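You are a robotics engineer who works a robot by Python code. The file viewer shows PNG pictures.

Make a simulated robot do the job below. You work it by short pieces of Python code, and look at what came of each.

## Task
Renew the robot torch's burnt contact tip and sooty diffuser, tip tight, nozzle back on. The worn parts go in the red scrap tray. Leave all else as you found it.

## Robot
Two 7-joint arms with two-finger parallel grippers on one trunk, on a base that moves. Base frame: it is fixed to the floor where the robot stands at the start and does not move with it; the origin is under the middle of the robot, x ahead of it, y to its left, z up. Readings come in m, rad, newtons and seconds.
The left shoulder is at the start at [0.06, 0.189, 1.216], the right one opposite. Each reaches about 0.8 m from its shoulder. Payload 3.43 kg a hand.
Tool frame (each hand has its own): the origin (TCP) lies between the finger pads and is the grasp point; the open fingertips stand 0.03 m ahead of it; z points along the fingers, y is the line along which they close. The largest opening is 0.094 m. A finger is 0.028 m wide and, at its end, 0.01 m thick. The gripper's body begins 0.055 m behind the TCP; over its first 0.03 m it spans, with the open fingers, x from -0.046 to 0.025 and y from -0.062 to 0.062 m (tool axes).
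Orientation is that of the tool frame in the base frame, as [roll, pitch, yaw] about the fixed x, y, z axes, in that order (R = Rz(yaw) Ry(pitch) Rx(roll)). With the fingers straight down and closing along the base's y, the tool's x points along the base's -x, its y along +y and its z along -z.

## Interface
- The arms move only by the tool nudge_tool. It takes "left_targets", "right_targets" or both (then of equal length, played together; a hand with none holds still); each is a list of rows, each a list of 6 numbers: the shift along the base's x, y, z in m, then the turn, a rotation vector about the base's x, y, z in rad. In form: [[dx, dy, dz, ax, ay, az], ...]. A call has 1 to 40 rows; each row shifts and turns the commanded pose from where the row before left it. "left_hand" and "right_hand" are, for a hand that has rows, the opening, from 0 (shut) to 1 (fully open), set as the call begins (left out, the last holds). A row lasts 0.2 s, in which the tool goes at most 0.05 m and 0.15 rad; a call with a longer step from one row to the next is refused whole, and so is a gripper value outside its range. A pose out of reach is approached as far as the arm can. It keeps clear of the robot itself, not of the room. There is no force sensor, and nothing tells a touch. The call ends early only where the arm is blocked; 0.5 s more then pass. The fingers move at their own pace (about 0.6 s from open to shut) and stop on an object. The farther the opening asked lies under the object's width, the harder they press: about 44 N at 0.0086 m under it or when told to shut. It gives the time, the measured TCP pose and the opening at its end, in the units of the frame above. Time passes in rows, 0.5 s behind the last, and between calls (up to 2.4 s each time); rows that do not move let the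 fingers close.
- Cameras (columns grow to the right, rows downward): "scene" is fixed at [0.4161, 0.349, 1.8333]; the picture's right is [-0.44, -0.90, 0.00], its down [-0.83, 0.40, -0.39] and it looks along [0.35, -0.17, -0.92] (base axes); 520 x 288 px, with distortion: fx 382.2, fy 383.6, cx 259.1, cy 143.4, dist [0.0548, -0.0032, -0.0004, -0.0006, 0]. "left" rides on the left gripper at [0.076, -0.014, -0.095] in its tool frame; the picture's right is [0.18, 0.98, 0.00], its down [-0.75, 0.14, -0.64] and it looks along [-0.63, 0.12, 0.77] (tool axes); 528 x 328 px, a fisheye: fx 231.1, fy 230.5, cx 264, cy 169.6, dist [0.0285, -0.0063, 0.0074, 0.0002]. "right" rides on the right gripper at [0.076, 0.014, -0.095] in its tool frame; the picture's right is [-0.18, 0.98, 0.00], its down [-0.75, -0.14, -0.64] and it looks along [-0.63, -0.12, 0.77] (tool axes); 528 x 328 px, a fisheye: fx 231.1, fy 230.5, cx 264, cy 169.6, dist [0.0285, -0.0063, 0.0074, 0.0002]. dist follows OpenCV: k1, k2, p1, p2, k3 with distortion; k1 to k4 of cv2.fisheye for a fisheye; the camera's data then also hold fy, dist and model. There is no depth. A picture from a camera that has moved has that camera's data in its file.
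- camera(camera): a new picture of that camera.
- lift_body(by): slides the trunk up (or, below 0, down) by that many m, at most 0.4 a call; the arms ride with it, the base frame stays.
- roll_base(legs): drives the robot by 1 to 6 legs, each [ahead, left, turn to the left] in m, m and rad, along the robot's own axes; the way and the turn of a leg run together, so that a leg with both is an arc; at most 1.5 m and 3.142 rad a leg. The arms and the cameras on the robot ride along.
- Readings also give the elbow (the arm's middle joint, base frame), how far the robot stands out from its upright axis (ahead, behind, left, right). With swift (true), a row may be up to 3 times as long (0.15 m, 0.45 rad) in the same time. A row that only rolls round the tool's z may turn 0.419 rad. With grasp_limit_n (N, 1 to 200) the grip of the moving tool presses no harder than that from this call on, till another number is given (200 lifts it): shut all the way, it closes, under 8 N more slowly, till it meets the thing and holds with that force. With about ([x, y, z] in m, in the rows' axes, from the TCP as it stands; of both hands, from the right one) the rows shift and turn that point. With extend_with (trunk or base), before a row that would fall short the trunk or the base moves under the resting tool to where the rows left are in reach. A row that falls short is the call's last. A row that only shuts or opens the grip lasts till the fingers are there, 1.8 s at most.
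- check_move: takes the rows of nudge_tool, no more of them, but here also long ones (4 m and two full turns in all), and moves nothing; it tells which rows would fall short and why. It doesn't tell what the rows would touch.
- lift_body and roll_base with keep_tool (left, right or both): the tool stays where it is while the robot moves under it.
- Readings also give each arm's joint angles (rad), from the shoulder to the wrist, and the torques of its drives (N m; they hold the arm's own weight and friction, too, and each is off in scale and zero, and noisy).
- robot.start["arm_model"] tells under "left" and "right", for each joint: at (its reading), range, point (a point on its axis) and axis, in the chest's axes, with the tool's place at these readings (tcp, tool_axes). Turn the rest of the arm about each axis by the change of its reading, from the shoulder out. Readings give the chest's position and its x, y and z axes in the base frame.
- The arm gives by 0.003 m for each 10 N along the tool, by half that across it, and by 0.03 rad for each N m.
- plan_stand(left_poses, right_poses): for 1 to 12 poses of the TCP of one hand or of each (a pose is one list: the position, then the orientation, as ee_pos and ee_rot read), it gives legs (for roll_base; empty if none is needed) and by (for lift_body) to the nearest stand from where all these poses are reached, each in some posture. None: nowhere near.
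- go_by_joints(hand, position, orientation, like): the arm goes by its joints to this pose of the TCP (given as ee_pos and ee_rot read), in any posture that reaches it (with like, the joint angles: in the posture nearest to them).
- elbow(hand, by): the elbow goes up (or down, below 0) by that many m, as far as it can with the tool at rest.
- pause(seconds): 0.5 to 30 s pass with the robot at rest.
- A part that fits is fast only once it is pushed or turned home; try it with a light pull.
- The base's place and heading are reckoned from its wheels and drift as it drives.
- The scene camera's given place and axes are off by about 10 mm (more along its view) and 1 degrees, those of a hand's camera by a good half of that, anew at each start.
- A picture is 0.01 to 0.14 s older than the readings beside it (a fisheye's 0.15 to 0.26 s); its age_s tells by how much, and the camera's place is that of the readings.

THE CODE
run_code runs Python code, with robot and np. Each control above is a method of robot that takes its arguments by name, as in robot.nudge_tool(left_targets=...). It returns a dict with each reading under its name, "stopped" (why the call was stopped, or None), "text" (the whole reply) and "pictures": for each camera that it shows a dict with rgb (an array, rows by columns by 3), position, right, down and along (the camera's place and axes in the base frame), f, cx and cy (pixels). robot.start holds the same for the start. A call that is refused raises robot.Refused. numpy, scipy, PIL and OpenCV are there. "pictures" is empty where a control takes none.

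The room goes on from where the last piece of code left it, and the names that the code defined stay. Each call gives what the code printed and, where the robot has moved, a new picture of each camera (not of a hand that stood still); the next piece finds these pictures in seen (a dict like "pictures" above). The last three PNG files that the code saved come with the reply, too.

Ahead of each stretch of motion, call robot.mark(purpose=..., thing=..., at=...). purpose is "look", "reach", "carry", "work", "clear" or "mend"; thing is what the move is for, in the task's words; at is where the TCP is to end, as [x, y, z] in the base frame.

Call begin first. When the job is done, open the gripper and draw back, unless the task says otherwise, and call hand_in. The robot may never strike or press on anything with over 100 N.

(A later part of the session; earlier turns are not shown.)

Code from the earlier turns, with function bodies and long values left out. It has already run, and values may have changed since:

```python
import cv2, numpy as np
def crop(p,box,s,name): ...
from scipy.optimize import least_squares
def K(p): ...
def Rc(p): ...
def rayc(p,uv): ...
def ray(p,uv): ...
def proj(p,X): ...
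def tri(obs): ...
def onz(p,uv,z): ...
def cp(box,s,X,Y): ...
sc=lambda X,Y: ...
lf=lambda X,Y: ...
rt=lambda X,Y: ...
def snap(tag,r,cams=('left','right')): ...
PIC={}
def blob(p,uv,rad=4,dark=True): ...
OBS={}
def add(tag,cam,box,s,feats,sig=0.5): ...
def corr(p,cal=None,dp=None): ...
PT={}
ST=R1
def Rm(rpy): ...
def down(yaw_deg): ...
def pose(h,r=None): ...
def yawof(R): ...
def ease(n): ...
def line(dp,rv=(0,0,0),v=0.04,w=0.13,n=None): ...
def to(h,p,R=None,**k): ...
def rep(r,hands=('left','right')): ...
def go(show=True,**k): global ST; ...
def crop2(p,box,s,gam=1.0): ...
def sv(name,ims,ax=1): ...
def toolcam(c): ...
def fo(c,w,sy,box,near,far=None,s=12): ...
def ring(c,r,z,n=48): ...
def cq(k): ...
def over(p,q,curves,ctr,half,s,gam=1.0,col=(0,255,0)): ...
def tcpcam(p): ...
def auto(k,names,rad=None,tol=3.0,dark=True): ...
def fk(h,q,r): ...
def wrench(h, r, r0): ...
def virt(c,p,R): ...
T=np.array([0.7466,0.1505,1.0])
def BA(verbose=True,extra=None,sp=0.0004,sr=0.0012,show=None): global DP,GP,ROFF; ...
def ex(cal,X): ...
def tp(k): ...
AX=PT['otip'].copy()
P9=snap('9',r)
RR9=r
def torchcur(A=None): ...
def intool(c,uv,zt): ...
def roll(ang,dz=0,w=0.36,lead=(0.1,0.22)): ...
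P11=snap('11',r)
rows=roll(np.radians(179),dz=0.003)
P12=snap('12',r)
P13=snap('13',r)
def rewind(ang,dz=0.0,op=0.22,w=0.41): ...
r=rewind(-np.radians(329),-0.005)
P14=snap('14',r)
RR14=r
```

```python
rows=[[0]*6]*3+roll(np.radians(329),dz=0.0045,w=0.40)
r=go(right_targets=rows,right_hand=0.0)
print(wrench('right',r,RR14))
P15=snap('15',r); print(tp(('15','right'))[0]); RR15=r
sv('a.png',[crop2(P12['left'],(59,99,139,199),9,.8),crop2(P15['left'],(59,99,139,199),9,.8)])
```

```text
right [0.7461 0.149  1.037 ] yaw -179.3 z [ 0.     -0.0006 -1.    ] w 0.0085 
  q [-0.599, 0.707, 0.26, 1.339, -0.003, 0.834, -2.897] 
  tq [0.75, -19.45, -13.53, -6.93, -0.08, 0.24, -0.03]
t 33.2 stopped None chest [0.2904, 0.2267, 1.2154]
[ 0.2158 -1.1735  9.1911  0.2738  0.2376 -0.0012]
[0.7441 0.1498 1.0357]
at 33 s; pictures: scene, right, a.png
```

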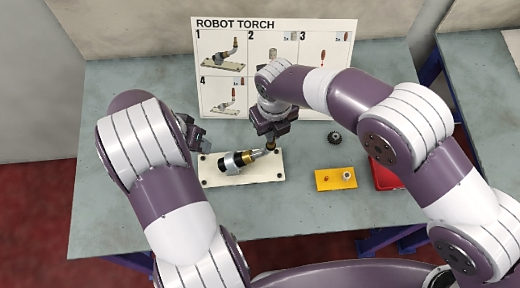

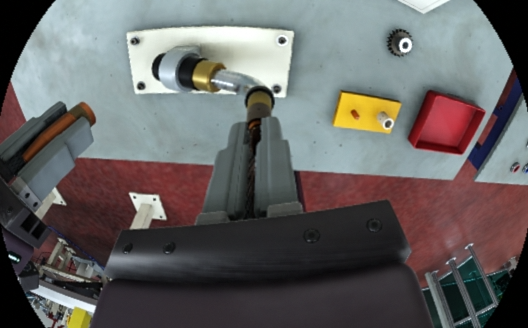

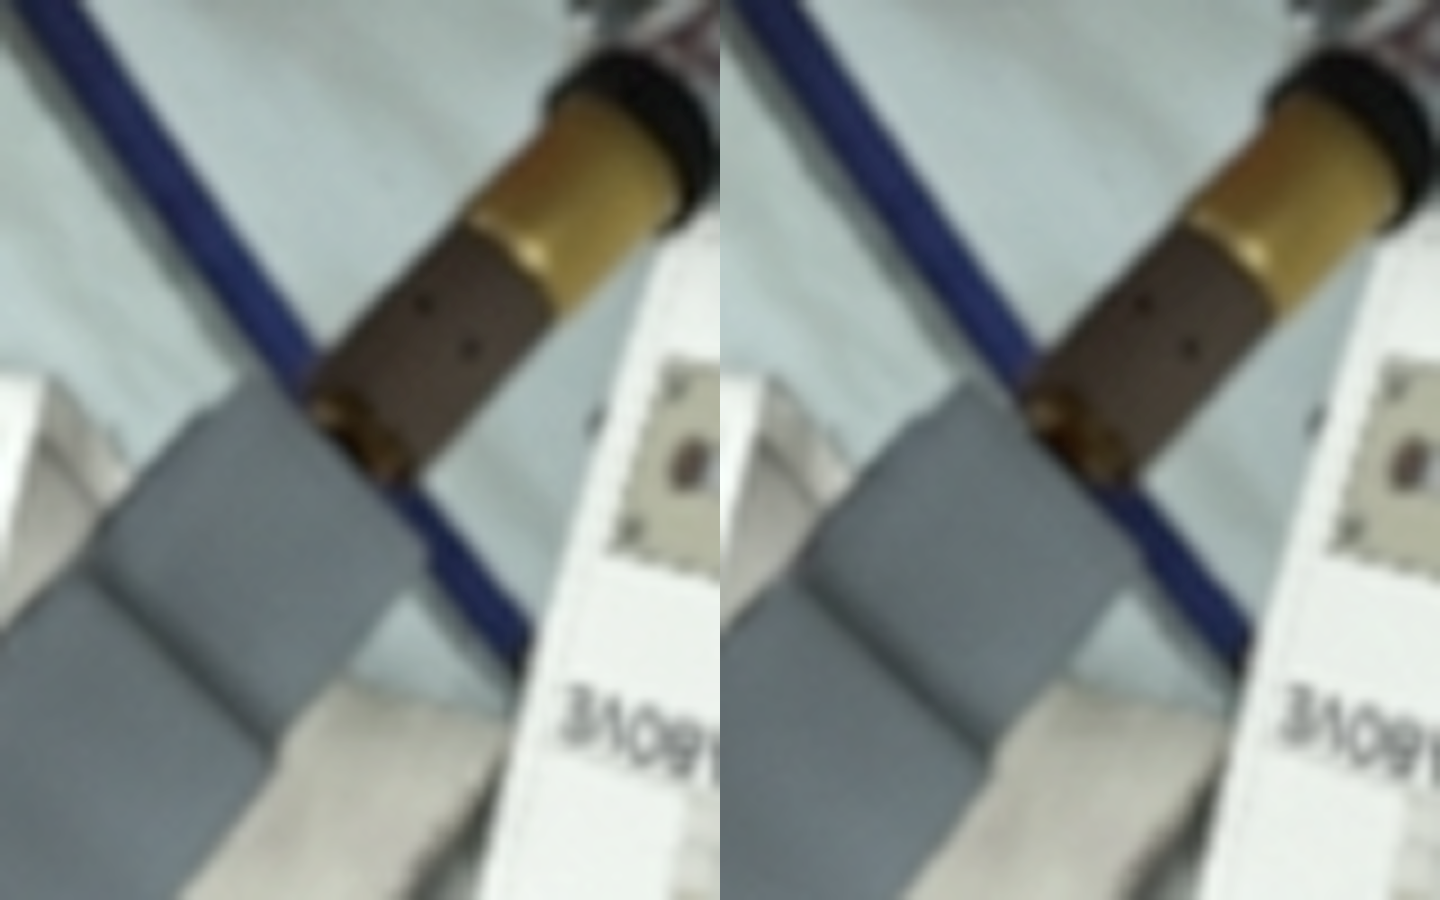

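```python
def unscrew(tag):
    r0=rewind(-np.radians(329),-0.0035)
    Pa=snap(tag+'a',r0); za=tp((tag+'a','right'))[0]
    r=go(right_targets=[[0]*6]*3+roll(np.radians(329),dz=0.0045,w=0.40),right_hand=0.0)
    Pb=snap(tag+'b',r); zb=tp((tag+'b','right'))[0]; w=wrench('right',r,r0)
    print(za,zb,w)
    return Pa,Pb,w
Pa,Pb,w=unscrew('16')
sv('a.png',[crop2(P9['right'],(235,100,285,170),9,.6),crop2(P14['right'],(235,100,285,170),9,.6),crop2(Pa['right'],(235,100,285,170),9,.6)])
sv('b.png',[crop2(P15['left'],(59,99,139,199),9,.8),crop2(Pb['left'],(59,99,139,199),9,.8)])
```

```text
right [0.7461 0.149  1.0368] yaw -148.4 z [-0.0021  0.0053 -1.    ] w 0.0204 
  q [-0.593, 0.71, 0.291, 1.309, 0.005, 0.829, 2.834] 
  tq [0.29, -15.57, -10.02, -5.12, -0.11, -0.02, -0.07]
t 37.1 stopped None chest [0.2894, 0.2271, 1.2231]
right [0.7468 0.149  1.0369] yaw -179.0 z [ 0.002  -0.0016 -1.    ] w 0.0083 
  q [-0.597, 0.688, 0.323, 1.297, -0.002, 0.829, -2.904] 
  tq [1.85, -20.31, -12.67, -5.83, -0.46, 0.63, -0.02]
t 41.8 stopped None chest [0.2919, 0.2283, 1.2224]
[0.7449 0.1496 1.0346] [0.7447 0.1487 1.0378] [-5.3108 -4.6185 10.708   0.2796 -0.5836 -0.0491]
at 42 s; pictures: scene, a.png, b.png
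```

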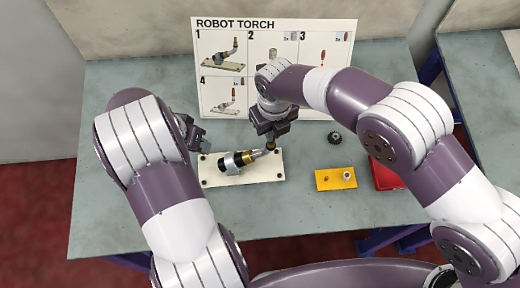

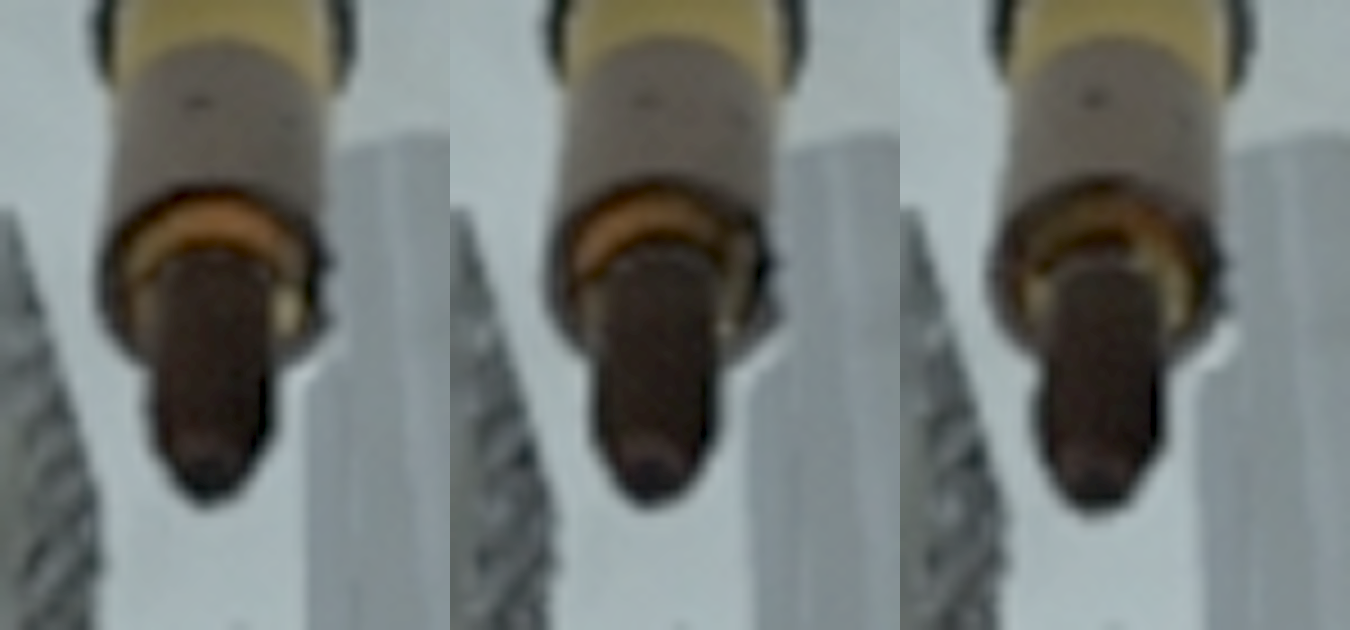

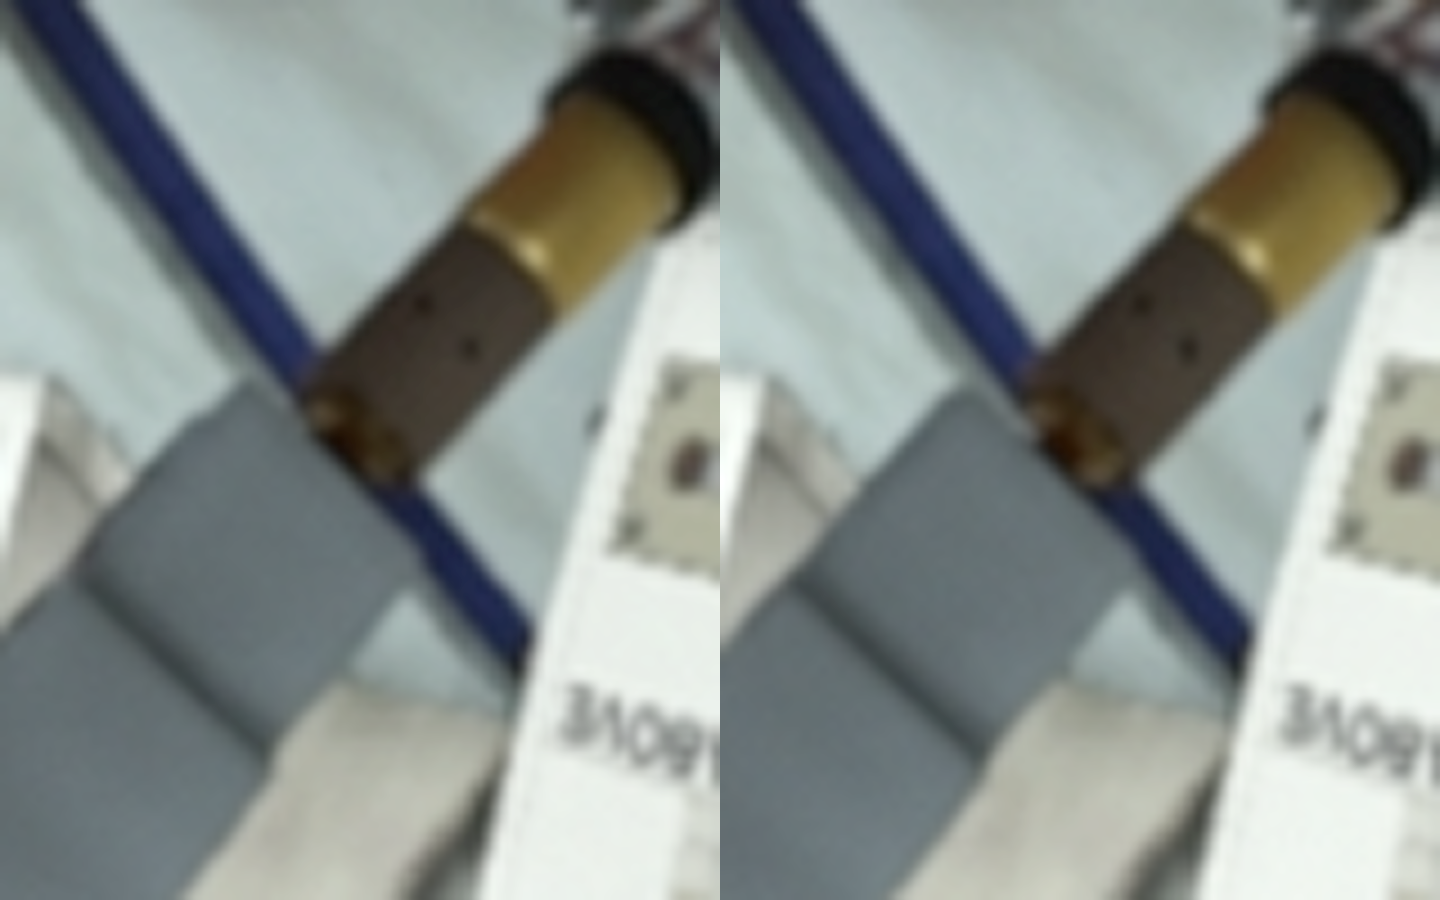

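```python
Pa2,Pb2,w=unscrew('17')
sv('a.png',[crop2(P14['right'],(235,100,285,170),9,.6),crop2(Pa['right'],(235,100,285,170),9,.6),crop2(Pa2['right'],(235,100,285,170),9,.6)])
sv('b.png',[crop2(Pb['left'],(59,99,139,199),9,.8),crop2(Pb2['left'],(59,99,139,199),9,.8)])
```

```text
right [0.7464 0.1489 1.0367] yaw -148.1 z [-0.0048  0.0001 -1.    ] w 0.0205 
  q [-0.597, 0.688, 0.339, 1.274, 0.0, 0.843, 2.841] 
  tq [0.35, -15.33, -10.26, -5.12, -0.13, 0.02, -0.02]
t 45.8 stopped None chest [0.2898, 0.2267, 1.2217]
right [0.7455 0.1504 1.0381] yaw -179.0 z [-0.001  -0.0016 -1.    ] w 0.0085 
  q [-0.599, 0.668, 0.358, 1.274, -0.002, 0.838, -2.902] 
  tq [1.66, -19.9, -13.28, -6.15, -0.48, 0.57, -0.01]
t 50.4 stopped None chest [0.2902, 0.2288, 1.2213]
[0.7438 0.1501 1.0354] [0.7447 0.1495 1.0366] [-3.7177 -3.7726 10.5053  0.1707 -0.3478 -0.0097]
at 50 s; pictures: scene, a.png, b.png
```

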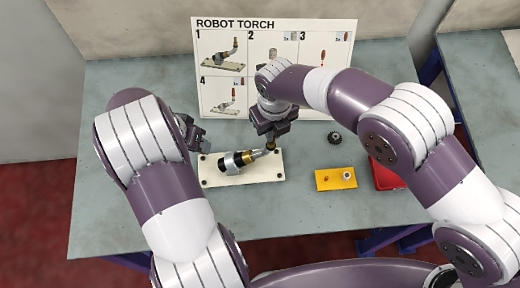

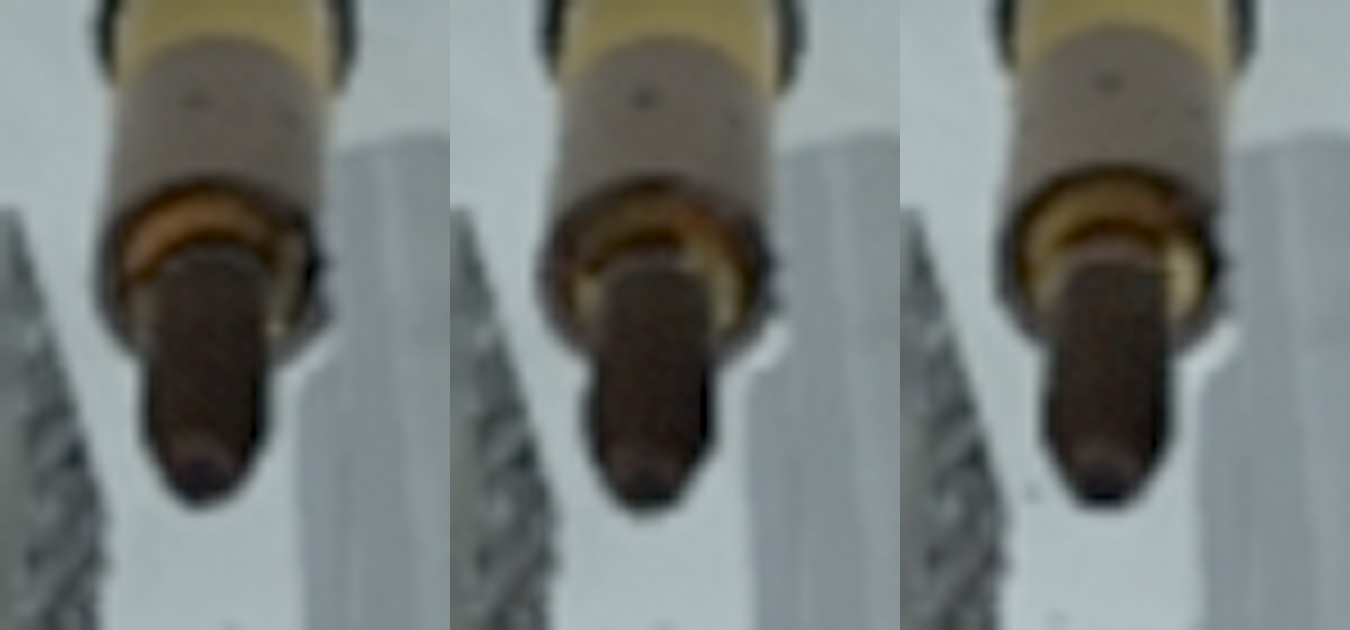

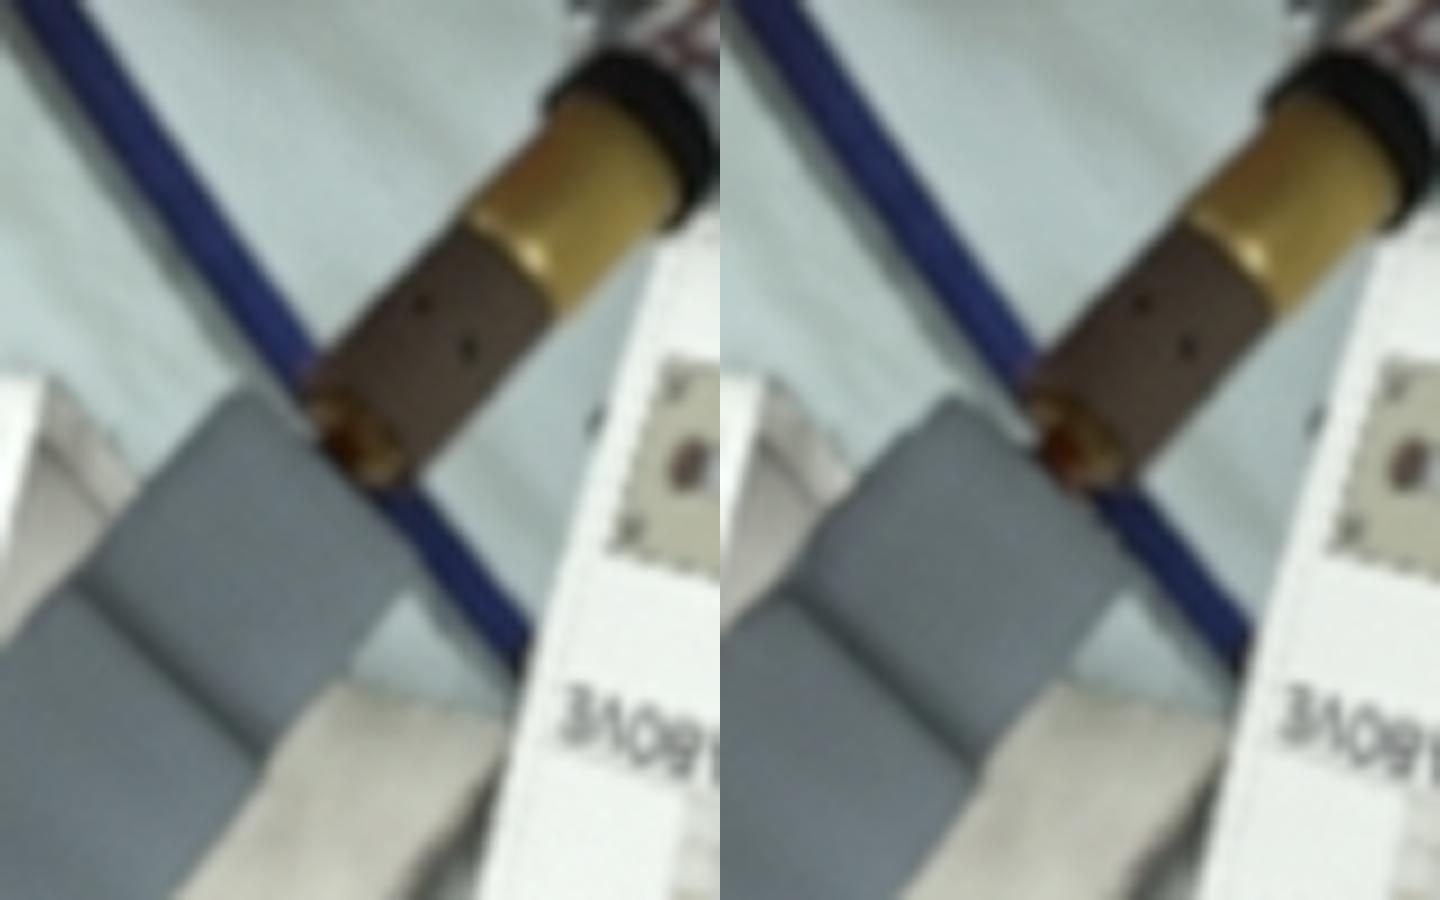

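```python
Pa3,Pb3,w=unscrew('18')
sv('a.png',[crop2(Pa['right'],(235,100,285,170),9,.6),crop2(Pa2['right'],(235,100,285,170),9,.6),crop2(Pa3['right'],(235,100,285,170),9,.6)])
sv('b.png',[crop2(Pb2['left'],(59,99,139,199),9,.8),crop2(Pb3['left'],(59,99,139,199),9,.8)])
```

```text
right [0.7449 0.1508 1.0392] yaw -148.4 z [ 0.0019 -0.0031 -1.    ] w 0.0204 
  q [-0.599, 0.668, 0.367, 1.26, -0.005, 0.845, 2.85] 
  tq [0.32, -15.41, -10.28, -5.16, -0.14, 0.04, -0.04]
t 54.3 stopped None chest [0.2901, 0.2269, 1.2222]
right [0.7452 0.1494 1.0429] yaw -179.2 z [-0.002   0.0026 -1.    ] w 0.0083 
  q [-0.593, 0.658, 0.37, 1.255, 0.003, 0.857, -2.906] 
  tq [0.23, -16.02, -9.97, -4.73, -0.13, -0.08, -0.03]
t 58.9 stopped None chest [0.2902, 0.2268, 1.2222]
[0.7433 0.1502 1.039 ] [0.7436 0.1488 1.0426] [-3.7621 -0.7504  0.3008  0.1868 -0.8818 -0.0121]
at 59 s; pictures: scene, right, a.png, b.png
```

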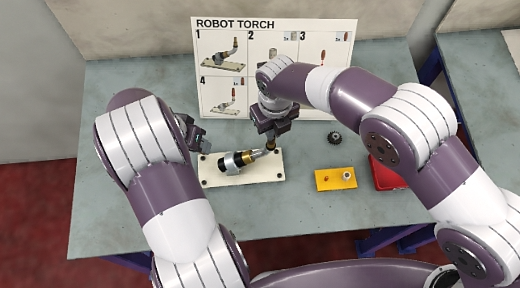

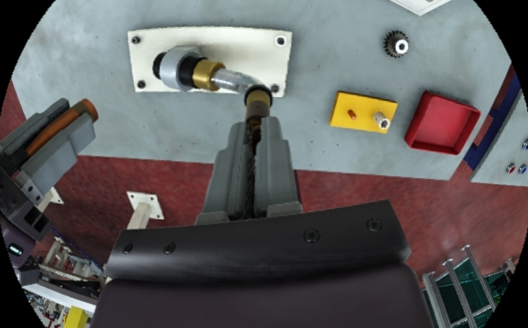

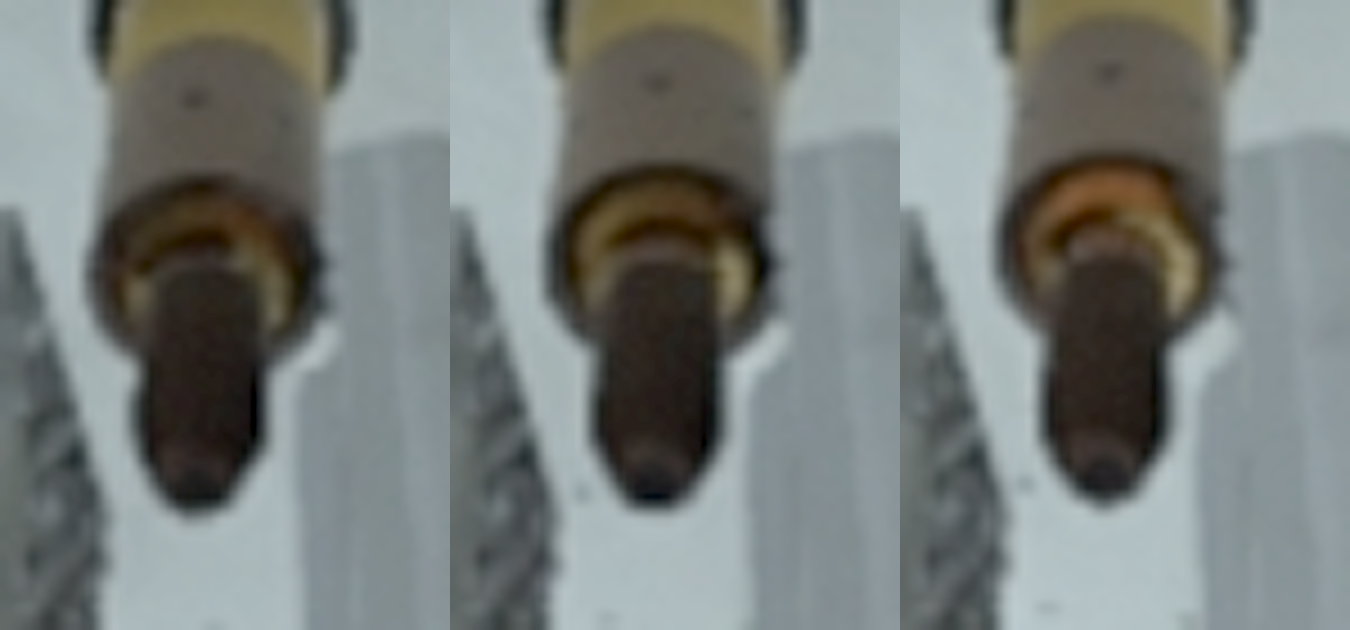

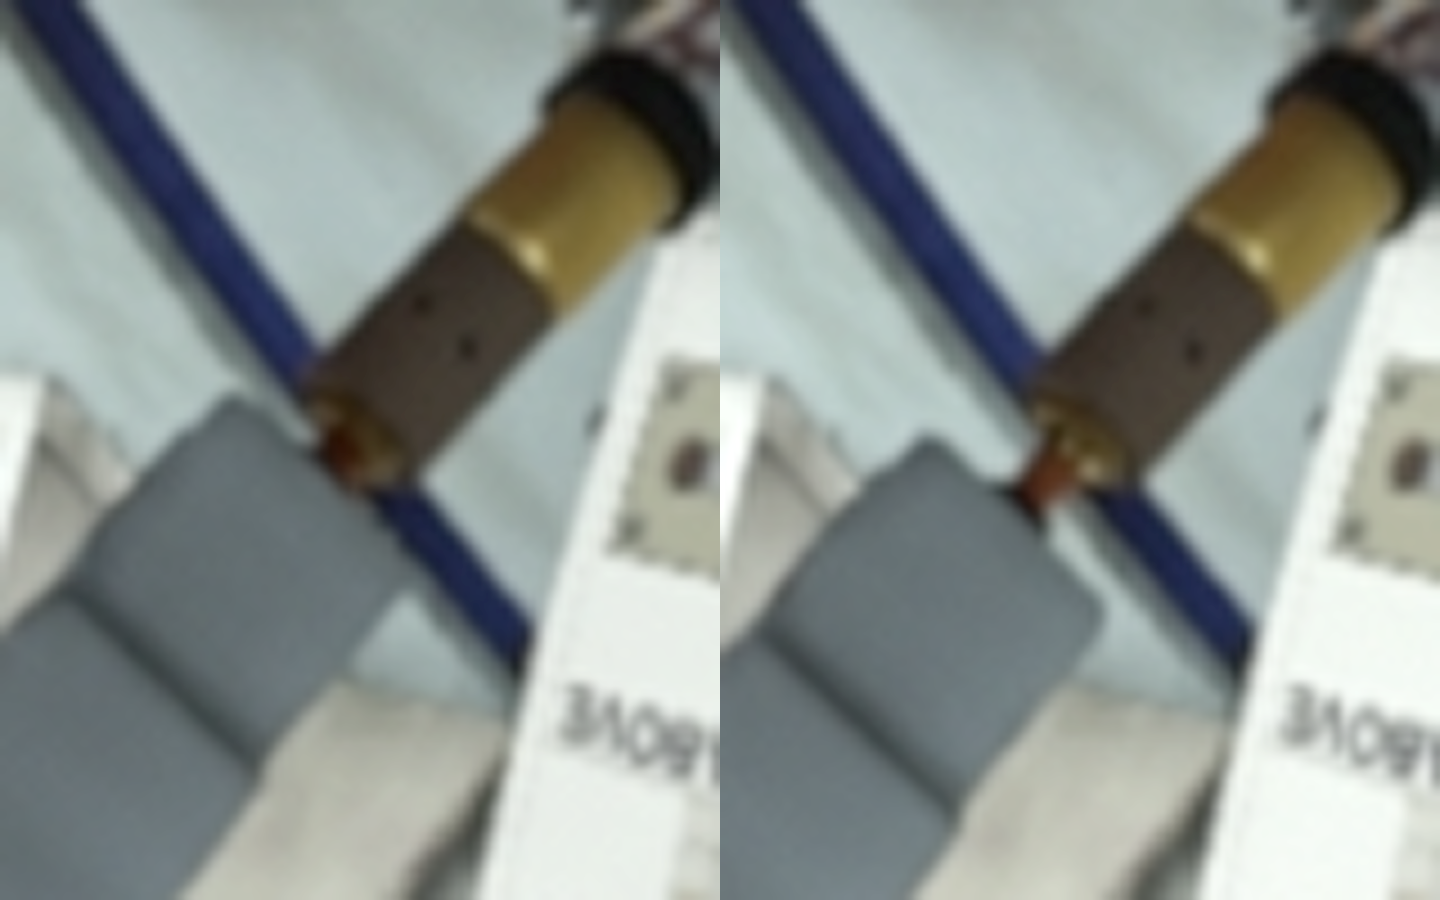

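```python
sv('a.png',[crop2(Pb3['right'],(230,10,490,170),5,.9)])
sv('b.png',[crop2(P11['right'],(10,0,400,130),4,.9)])
```

```text
at 59 s; pictures: a.png, b.png
```

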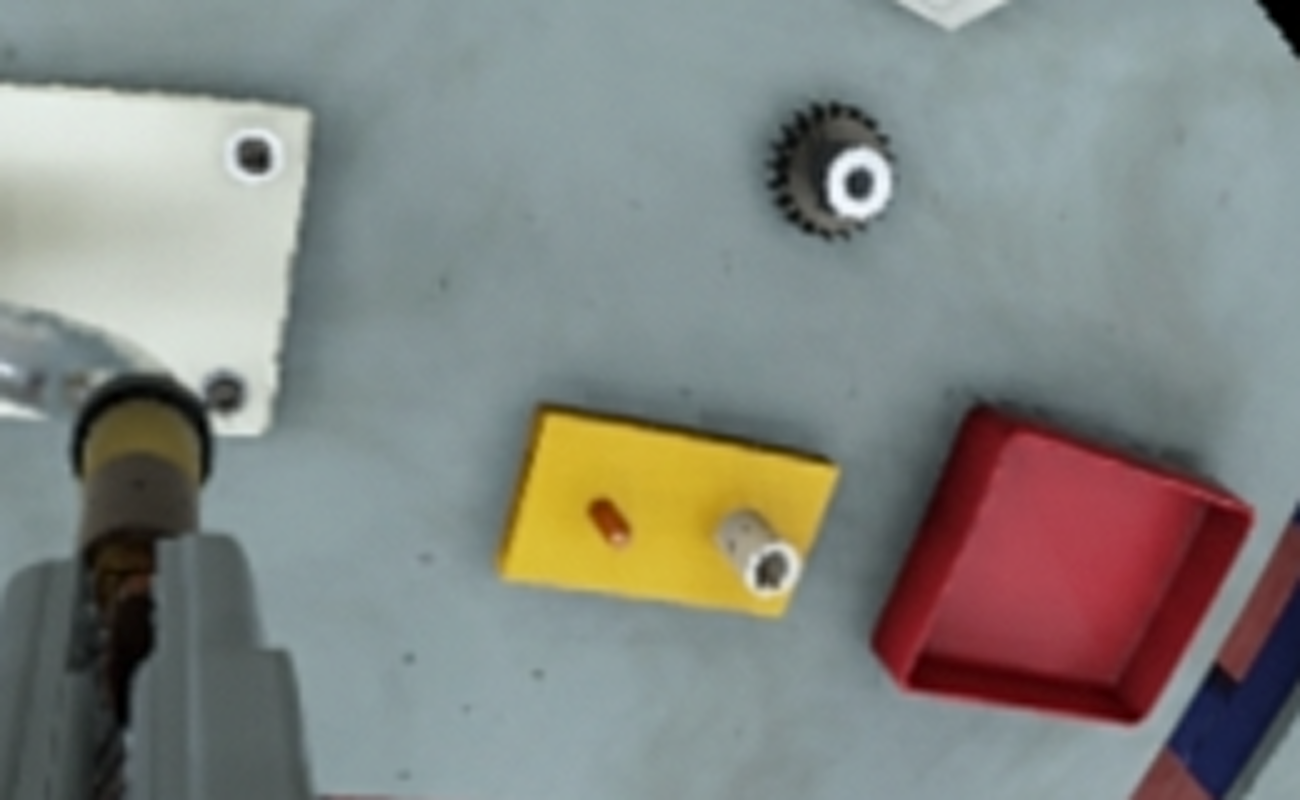

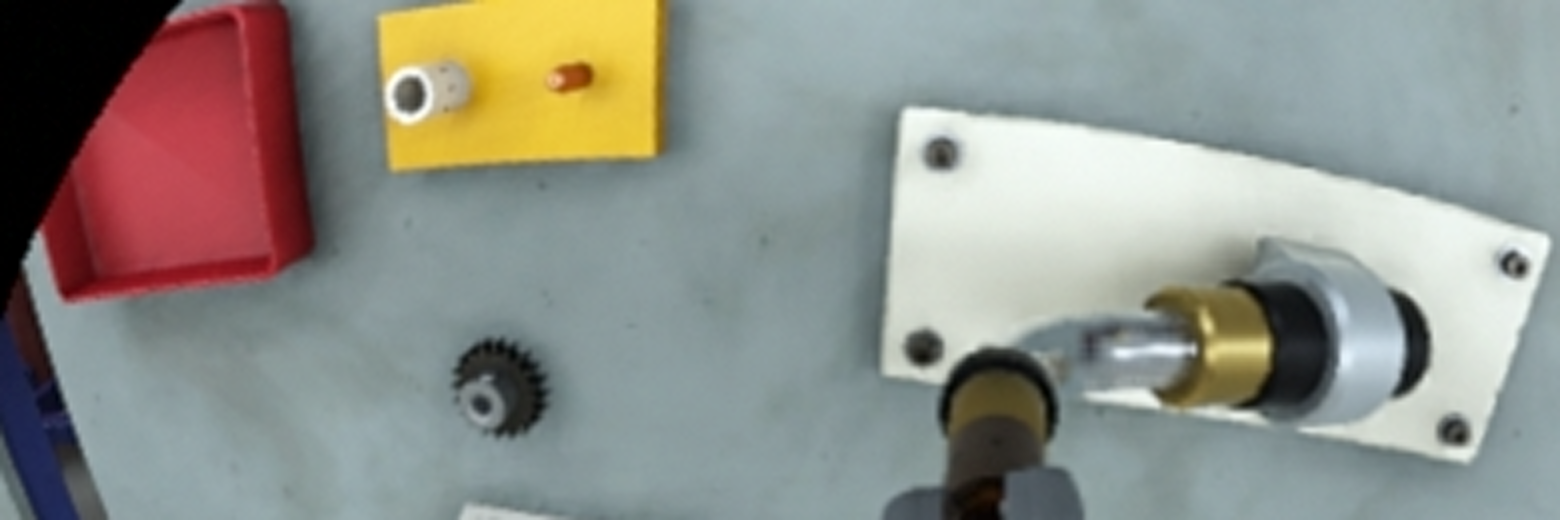

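```python
add('18b','right',(230,10),5,dict(br=(253,155),fr=(224,393),gear=(859,183),diff=(772,569),tip=(620,540),y_bl=(543,410),y_br=(840,466),y_fr=(781,620),y_fl=(503,581),card_br=(950,31),s2=(425,557,3),s7=(538,674,3),s5=(686,393,3),s6=(852,393,3),s9=(443,283,3),t_fr=(1137,722),t_br=(1253,514),t_fl=(905,690)))
add('11','right',(10,0),4,dict(fr=(941,153,6),br=(923,347,6),fl=(1514,263,5),bl=(1454,431,5),gear=(481,404),diff=(408,95),tip=(554,81),y_fr=(379,17),y_br=(391,173),y_bl=(655,156),card_br=(463,504),s5=(543,186,3),s6=(409,223,3),s9=(765,241,3),t_br=(65,302)))
add('9','right',(218-80,79),9,dict(otip=(1083,660),dtop=(1090,484)),0.4)
auto(('9','right'),['s2']); auto(('18b','right'),['fl','bl'])
add('0','scene',(185,115),6,dict(t_br=(1422,194),t_fr=(1488,408),t_fl=(1152,444)))
BA(extra=ex)
AX=PT['otip'].copy()
print((PT['t_br']+PT['t_fl'])/2)
```

```text
blob moved 18b right s5 (366.8, 88.2) (np.float64(366.546130952381), np.float64(95.5590277777778))
blob moved 11 right s5 (145.375, 46.125) (np.float64(144.87317073170732), np.float64(41.22926829268293))
('9', 'right') s2 [271.5 140.8] [1.3 2.8] 3
('18b', 'right') fl [139.3  74.1] [1.8 9.9] 5
('18b', 'right') bl [137.6  28.5] [ 6.1 -1.9] 6
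cost 377.65587841903164 n 509 191
L [ 0.002  -0.0012  0.002  -0.0064  0.0046 -0.0027] [0.0002 0.0007 0.0008 0.0015 0.0014 0.0013]
R [ 0.0049  0.001  -0.0047 -0.0014 -0.0061  0.0092] [0.0003 0.0007 0.0008 0.0014 0.0013 0.0014]
G [ 0.0134  0.0299 -0.0008  0.0009  0.0235 -0.0647  0.0216  0.0393] LOFF [-0.0019 -0.0016 -0.0005]
bl [0.8401 0.3102 0.8152] [0.6 0.6 1.2]
br [0.769  0.1136 0.8147] [0.5 0.4 1.4]
card_bl [0.9657 0.2694 0.8066] [1.8 0.9 2.5]
card_br [ 0.7813 -0.1102  0.8003] [0.8 1.5 2.1]
diff [ 0.6183 -0.0246  0.8359] [0.5 0.6 1.3]
dtop [0.7449 0.149  0.9996] [0.4 0.4 1. ]
fl [0.773  0.3348 0.815 ] [0.5 0.6 1.2]
fr [0.7023 0.1377 0.813 ] [0.4 0.3 1.2]
gear [ 0.737  -0.0623  0.8185] [0.6 0.9 1.6]
noz [0.7447 0.149  1.0231] [0.4 0.4 1.1]
otip [0.7446 0.149  1.021 ] [0.4 0.4 1. ]
s2 [0.6236 0.0855 0.8003] [0.4 0.3 1.2]
s5 [ 0.667  -0.0102  0.7967] [0.5 1.3 2.3]
s6 [ 0.6584 -0.0751  0.795 ] [0.5 0.8 1.5]
s7 [0.5666 0.0501 0.7995] [0.5 0.4 1.2]
s9 [0.7173 0.0677 0.8029] [0.4 0.5 1.7]
t_br [ 0.6012 -0.2699  0.8169] [1.2 2.9 2.6]
t_fl [ 0.5509 -0.0902  0.8258] [3.  3.6 3.9]
t_fr [ 0.501  -0.2357  0.8156] [1.7 2.7 2.9]
tip [0.6365 0.0268 0.8329] [0.5 0.6 1.4]
y_bl [0.6742 0.0429 0.8117] [0.5 0.5 1.4]
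y_br [ 0.6373 -0.0628  0.8093] [0.6 0.8 1.5]
y_fl [0.6171 0.0632 0.811 ] [0.5 0.6 1.4]
y_fr [ 0.5802 -0.042   0.81  ] [0.6 0.7 1.4]
{'left': [[-0.0, 0.2], [-0.4, 0.4], [0.3, 0.8], [-0.8, 0.2], [0.2, 0.1], [-0.8, 0.6], [0.2, -0.1], [-0.9, -0.6], [-0.2, -0.2], [0.1, -0.1], [0.1, 0.1], [-0.2, 0.0]], 'right': [[0.1, 0.5], [0.4, 0.1], [0.0, -0.5], [-0.2, -1.8], [0.8, -0.6], [0.0, -0.3], [0.1, 0.3], [-0.1, 0.4], [-0.1, 0.1], [-0.1, -0.3]], ('0', 'left'): {'y_fr': [-1.0, -0.2]}, ('0', 'scene'): {'t_br': [0.8, 0.0], 't_fr': [0.9, -0.1], 't_fl': [2.7, -1.2]}, ('1', 'left'): {'noz': [-0.9, -0.3]}, ('11', 'right'): {'s5': [-0.5, -0.9]}, ('18b', 'right'): {'br': [2.0, -1.5], 'fr': [0.5, -2.2], 'gear': [0.8, 1.1], 'y_br': [-0.1, 0.9], 'y_fr': [-0.8, -0.0], 'y_fl': [-1.3, -0.6], 'card_br': [2.1, 0.9], 's7': [-1.1, 0.1], 't_fr': [-0.1, -0.7], 't_fl': [-1.3, -0.1]}, ('7', 'right'): {'otip': [-0.2, 0.8], 'dtop': [-1.0, -0.0]}, ('8', 'right'): {'fl': [-0.8, -0.1], 'y_br': [0.5, -0.8], 'y_fr': [0.9, -0.6], 'y_bl': [1.2, 0.5]}}
[ 0.576  -0.18    0.8213]
at 59 s; pictures: none, as the robot has not moved
```

```python
import time
P19=snap('19',ST)
print(P19['right']['age_s'],Pb3['right']['age_s'],tp(('19','right'))[0],yawof(tp(('19','right'))[1]),yawof(tcpcam(Pb3['right'])[1]))
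sv('a.png',[crop2(P19['right'],(120,10,490,170),4,.9),crop2(Pb3['right'],(120,10,490,170),4,.9)],0)
```

```text
0.203 0.203 [0.7436 0.1488 1.0426] -179.23553001623472 -179.23553001623472
at 59 s; pictures: a.png
```

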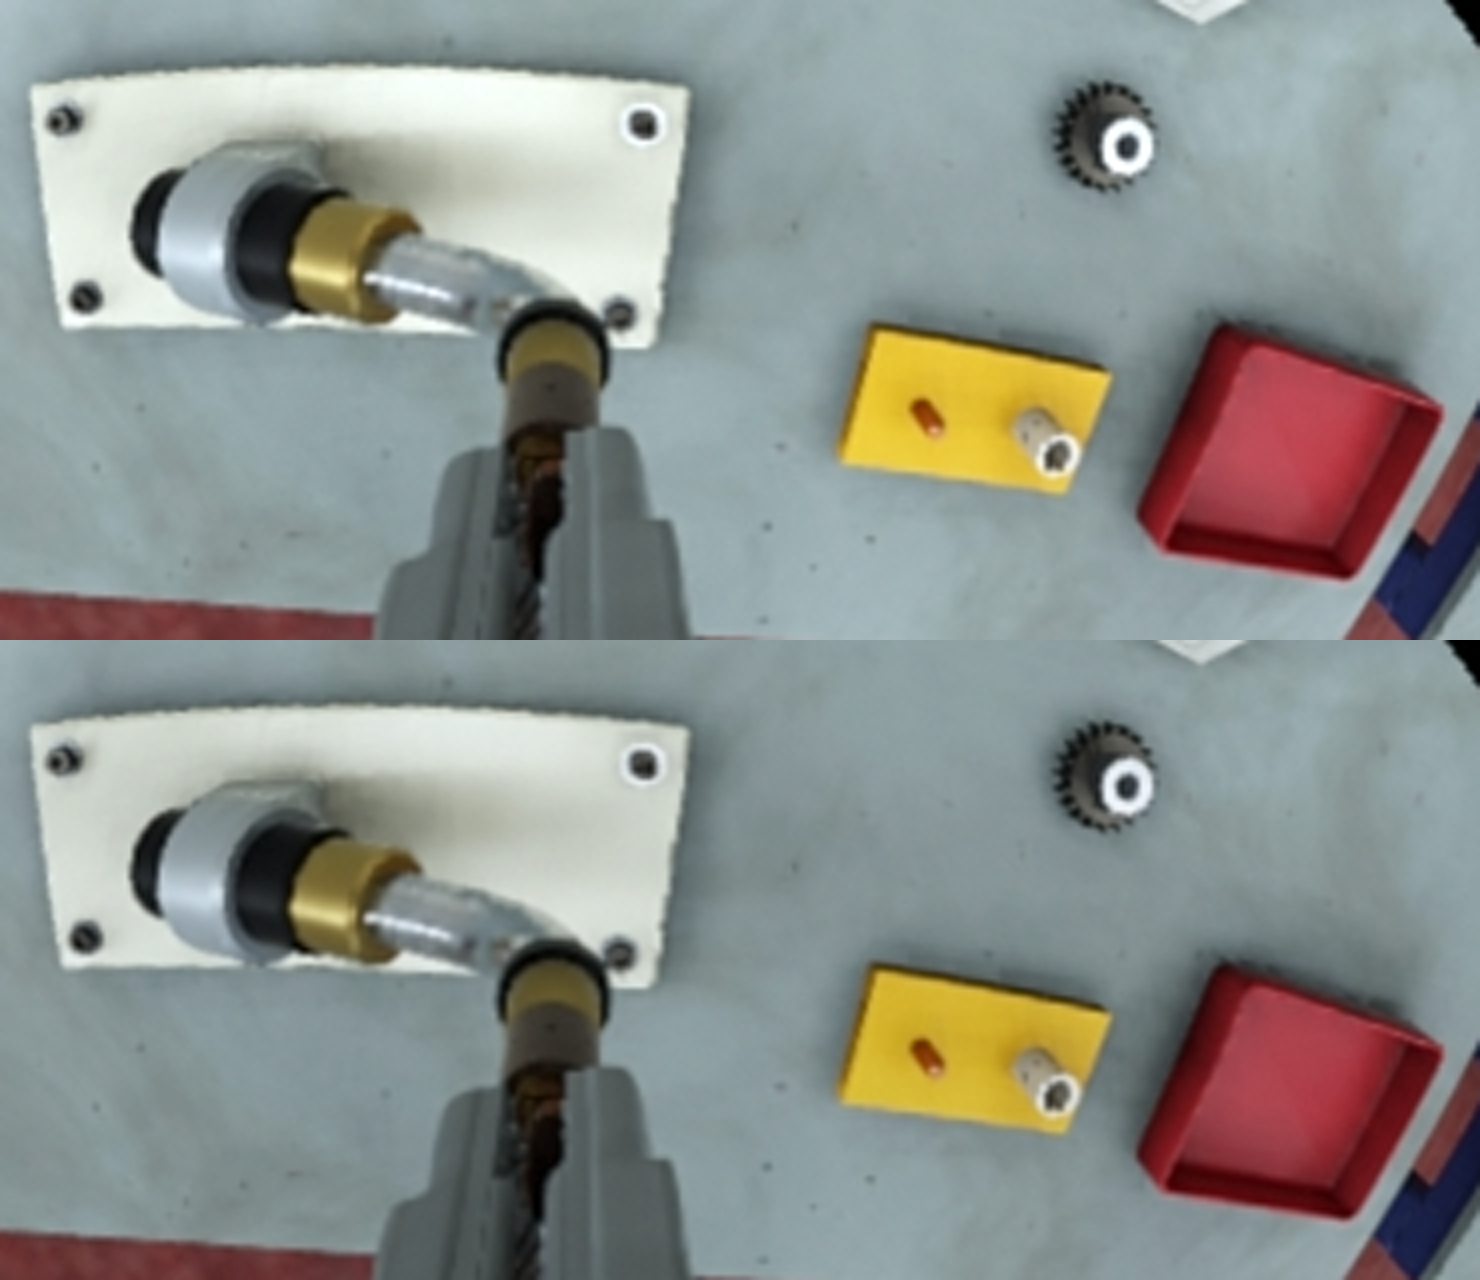

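```python
add('18b','right',(120,10),4,dict(bl=(64,120),fl=(86,297)))
sav={k:v for k,v in OBS.items() if k[0]=='18b'}
for k in sav: del OBS[k]
for k in [k for k in OBS if k[2] in('t_fr','t_fl','t_br')]: sav[k]=OBS.pop(k)
BA(extra=ex,show=['otip','diff','tip'])
def pnp(k,obs,sp=0.01,sr=0.1):
    def f(x):
        q=corr(PIC[k],None,x); return np.r_[np.concatenate([(proj(q,PT[n])-v[0])/v[1] for n,v in obs.items()]),x[:3]/sp,x[3:]/sr]
    s=least_squares(f,np.zeros(6),x_scale=.001,loss='soft_l1',f_scale=2)
    q=corr(PIC[k],None,s.x)
    return s.x,{n:np.round(proj(q,PT[n])-v[0],1).tolist() for n,v in obs.items()}
ob={k[2]:v for k,v in sav.items() if k[0]=='18b' and not k[2].startswith('t_')}
print(pnp(('18b','right'),ob))
q=corr(PIC[('18b','right')]); print({n:np.round(proj(q,PT[n])-v[0],1).tolist() for n,v in ob.items()})
```

```text
cost 192.97775697984008 n 457 173
L [ 0.0025 -0.0015  0.0015 -0.0069  0.0011 -0.001 ] [0.0002 0.0007 0.0008 0.0015 0.0014 0.0012]
R [ 0.0045  0.0007 -0.0053 -0.0016 -0.0045  0.0068] [0.0003 0.0007 0.0008 0.0014 0.0012 0.0012]
G [ 0.0134  0.0297 -0.0003  0.0009  0.0243 -0.0651  0.0214  0.0391] LOFF [-0.0018 -0.0014 -0.0003]
diff [ 0.617  -0.0232  0.8376] [0.5 0.7 1.3]
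otip [0.7442 0.1492 1.0213] [0.4 0.4 1. ]
tip [0.6354 0.0276 0.8343] [0.5 0.7 1.5]
{('0', 'left'): {'y_fr': [-1.0, -0.1]}, ('1', 'left'): {'noz': [-0.8, -0.1]}, ('11', 'right'): {'s5': [-0.0, -0.9]}, ('7', 'right'): {'otip': [-0.2, 0.8], 'dtop': [-1.0, 0.0]}, ('8', 'right'): {'fl': [-0.7, -0.2], 'y_fr': [0.7, -0.4], 'y_bl': [1.2, 0.7]}}
(array([ 0.0004, -0.0006,  0.0009, -0.0063, -0.0002, -0.0744]), {'br': [0.6, 0.3], 'fr': [0.4, -0.6], 'gear': [-0.5, 0.6], 'diff': [-0.2, -0.1], 'tip': [0.4, 0.2], 'y_bl': [0.4, 0.7], 'y_br': [-0.2, 0.1], 'y_fr': [-0.2, -0.9], 'y_fl': [-0.8, -0.5], 'card_br': [0.2, -0.3], 's2': [0.2, 0.2], 's7': [-0.0, 0.0], 's5': [-0.7, 1.1], 's6': [0.3, -0.4], 's9': [-0.4, 0.1], 'bl': [0.1, -0.6], 'fl': [-0.3, -0.3]})
{'br': [3.7, 1.4], 'fr': [-0.3, 0.1], 'gear': [0.8, 10.6], 'diff': [-4.4, 7.7], 'tip': [-3.1, 6.0], 'y_bl': [-1.1, 5.8], 'y_br': [-3.3, 9.0], 'y_fr': [-5.4, 6.7], 'y_fl': [-4.8, 3.6], 'card_br': [3.5, 11.7], 's2': [-3.5, 3.4], 's7': [-5.6, 4.5], 's5': [-2.4, 8.0], 's6': [-1.9, 8.9], 's9': [0.2, 3.9], 'bl': [2.2, -10.5], 'fl': [-1.7, -9.1]}
at 59 s; pictures: none, as the robot has not moved
```

```python
k=('18b','right'); x,_=pnp(k,ob)
q=corr(PIC[k],np.zeros(6),np.r_[0,0,0,0,0,x[5]]); PIC[k].update(position=q['position'],right=q['right'],down=q['down'],along=q['along'])
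OBS.update(sav); DP.pop(k,None)
BA(extra=ex,show=['otip','dtop','diff','tip','t_br','t_fr','t_fl','s2','s6','s7','y_bl','y_fr'])
AX=PT['otip'].copy()
TRAY=(PT['t_br']+PT['t_fl'])/2; print(TRAY)
from scipy.special import comb
def bez(P,rv=(0,0,0),v=0.04,w=0.13,n=None,rest=True,rs=(0,1)):
    P=np.array(P,float); m=len(P)-1; t=np.linspace(0,1,400)
    C=sum(comb(m,i)*(t**i*(1-t)**(m-i))[:,None]*P[i] for i in range(m+1))
    s=np.r_[0,np.cumsum(np.linalg.norm(np.diff(C,axis=0),axis=1))]; rv=np.array(rv,float)
    n=n or max(2,int(np.ceil(1.375*max(s[-1]/v,np.linalg.norm(rv)/w/(rs[1]-rs[0])))))
    u=np.linspace(0,1,n+1); e=0.25*u+0.75*(3*u**2-2*u**3)
    X=np.c_[[np.interp(e*s[-1],s,C[:,j]) for j in range(3)]].T
    er=np.clip((e-rs[0])/(rs[1]-rs[0]),0,1)
    rows=[list(np.r_[a,rv*b]) for a,b in zip(np.diff(X,axis=0),np.diff(er))]
    return rows+([[0]*6] if rest else [])
p,R=tp(('19','right'))
tg=np.array([TRAY[0]+0.008,TRAY[1]+0.02,0.848])
rows=bez([p,p+[0,0,.06],p+[-.06,-.10,.05],tg+[0,0,.2],tg+[0,0,.08],tg],(down(130)*R.inv()).as_rotvec(),v=.048,rest=False,rs=(0.05,0.85))
print(len(rows),p+np.cumsum(np.array(rows)[:,:3],0)); print(robot.check_move(right_targets=rows)['text'])
```

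```text
cost 223.29088596252964 n 513 191
L [ 0.0024 -0.0015  0.0013 -0.0064  0.0022 -0.0011] [0.0002 0.0006 0.0008 0.0014 0.0013 0.0012]
R [ 0.0044  0.0007 -0.0055 -0.0008 -0.0034  0.0069] [0.0002 0.0007 0.0008 0.0012 0.0012 0.0012]
G [ 0.0135  0.0298 -0.0002  0.001   0.0244 -0.0652  0.0215  0.0391] LOFF [-0.0017 -0.001  -0.0005]
diff [ 0.617  -0.0231  0.8367] [0.5 0.6 1.3]
dtop [0.7446 0.1497 0.9995] [0.3 0.4 1. ]
otip [0.7443 0.1497 1.0211] [0.3 0.4 1. ]
s2 [0.6229 0.0865 0.7999] [0.3 0.3 1.2]
s6 [ 0.6567 -0.0723  0.7983] [0.5 0.7 1.3]
s7 [0.5658 0.0515 0.7996] [0.4 0.4 1.2]
t_br [ 0.5984 -0.2607  0.824 ] [1.1 2.4 2.3]
t_fl [ 0.5485 -0.0853  0.8286] [2.4 2.9 3.1]
t_fr [ 0.4967 -0.2248  0.8242] [1.7 2.1 2.7]
tip [0.6354 0.0279 0.8334] [0.5 0.6 1.4]
y_bl [0.6733 0.0437 0.8118] [0.4 0.5 1.4]
y_fr [ 0.5789 -0.0401  0.8111] [0.5 0.7 1.4]
{('0', 'left'): {'y_fr': [-1.0, -0.0]}, ('0', 'scene'): {'t_fr': [0.2, 0.9], 't_fl': [2.3, -0.9]}, ('1', 'left'): {'noz': [-0.8, -0.1]}, ('11', 'right'): {'s5': [-0.4, -0.7]}, ('18b', 'right'): {'y_fl': [-0.8, -0.3], 't_br': [0.2, -0.7], 't_fl': [-1.2, 0.0]}, ('7', 'right'): {'otip': [-0.2, 0.8], 'dtop': [-1.1, -0.0]}, ('8', 'right'): {'fl': [-0.9, -0.0], 'y_bl': [1.2, 0.5]}}
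[ 0.5734 -0.173   0.8263]
14 [[ 0.742   0.1462  1.0561]
 [ 0.7332  0.131   1.0711]
 [ 0.7181  0.1042  1.0776]
 [ 0.6998  0.071   1.0769]
 [ 0.6797  0.0339  1.0701]
 [ 0.6587 -0.0051  1.0577]
 [ 0.6381 -0.044   1.0397]
 [ 0.6191 -0.0803  1.0157]
 [ 0.6029 -0.1112  0.9859]
 [ 0.5913 -0.1338  0.9516]
 [ 0.5847 -0.1466  0.9166]
 [ 0.5821 -0.1518  0.8856]
 [ 0.5815 -0.1529  0.862 ]
 [ 0.5814 -0.153   0.848 ]]
every row is in reach
at 59 s; pictures: scene
```

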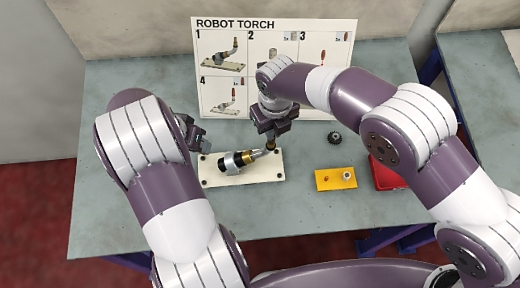

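```python
tg[2]=0.850
p1=p+[0,0,.008]
rows=[[0,0,.008,0,0,0]]+bez([p1,p1+[0,0,.05],p+[-.06,-.10,.05],tg+[0,0,.2],tg+[0,0,.08],tg],(down(130)*R.inv()).as_rotvec(),v=.048,rest=False,rs=(0.02,0.85))
robot.mark(purpose='carry',thing='burnt contact tip',at=list(tg))
r=go(right_targets=rows)
P20=snap('20',r,('left','right','scene'))
sv('a.png',[crop2(P20['left'],(59,99,139,199),9,.8),crop2(P20['right'],(220,80,300,180),9,.8)])
```

```text
right [ 0.5838 -0.1529  0.8498] yaw 130.3 z [-0.003  -0.0051 -1.    ] w 0.0083 
  q [0.194, 0.733, 0.75, 1.468, -0.024, 0.187, -2.787] 
  tq [0.44, -13.9, -7.55, -2.15, 0.01, -0.08, -0.08]
t 62.8 stopped None chest [0.2899, 0.2258, 1.2166]
at 63 s; pictures: scene, right, a.png
```

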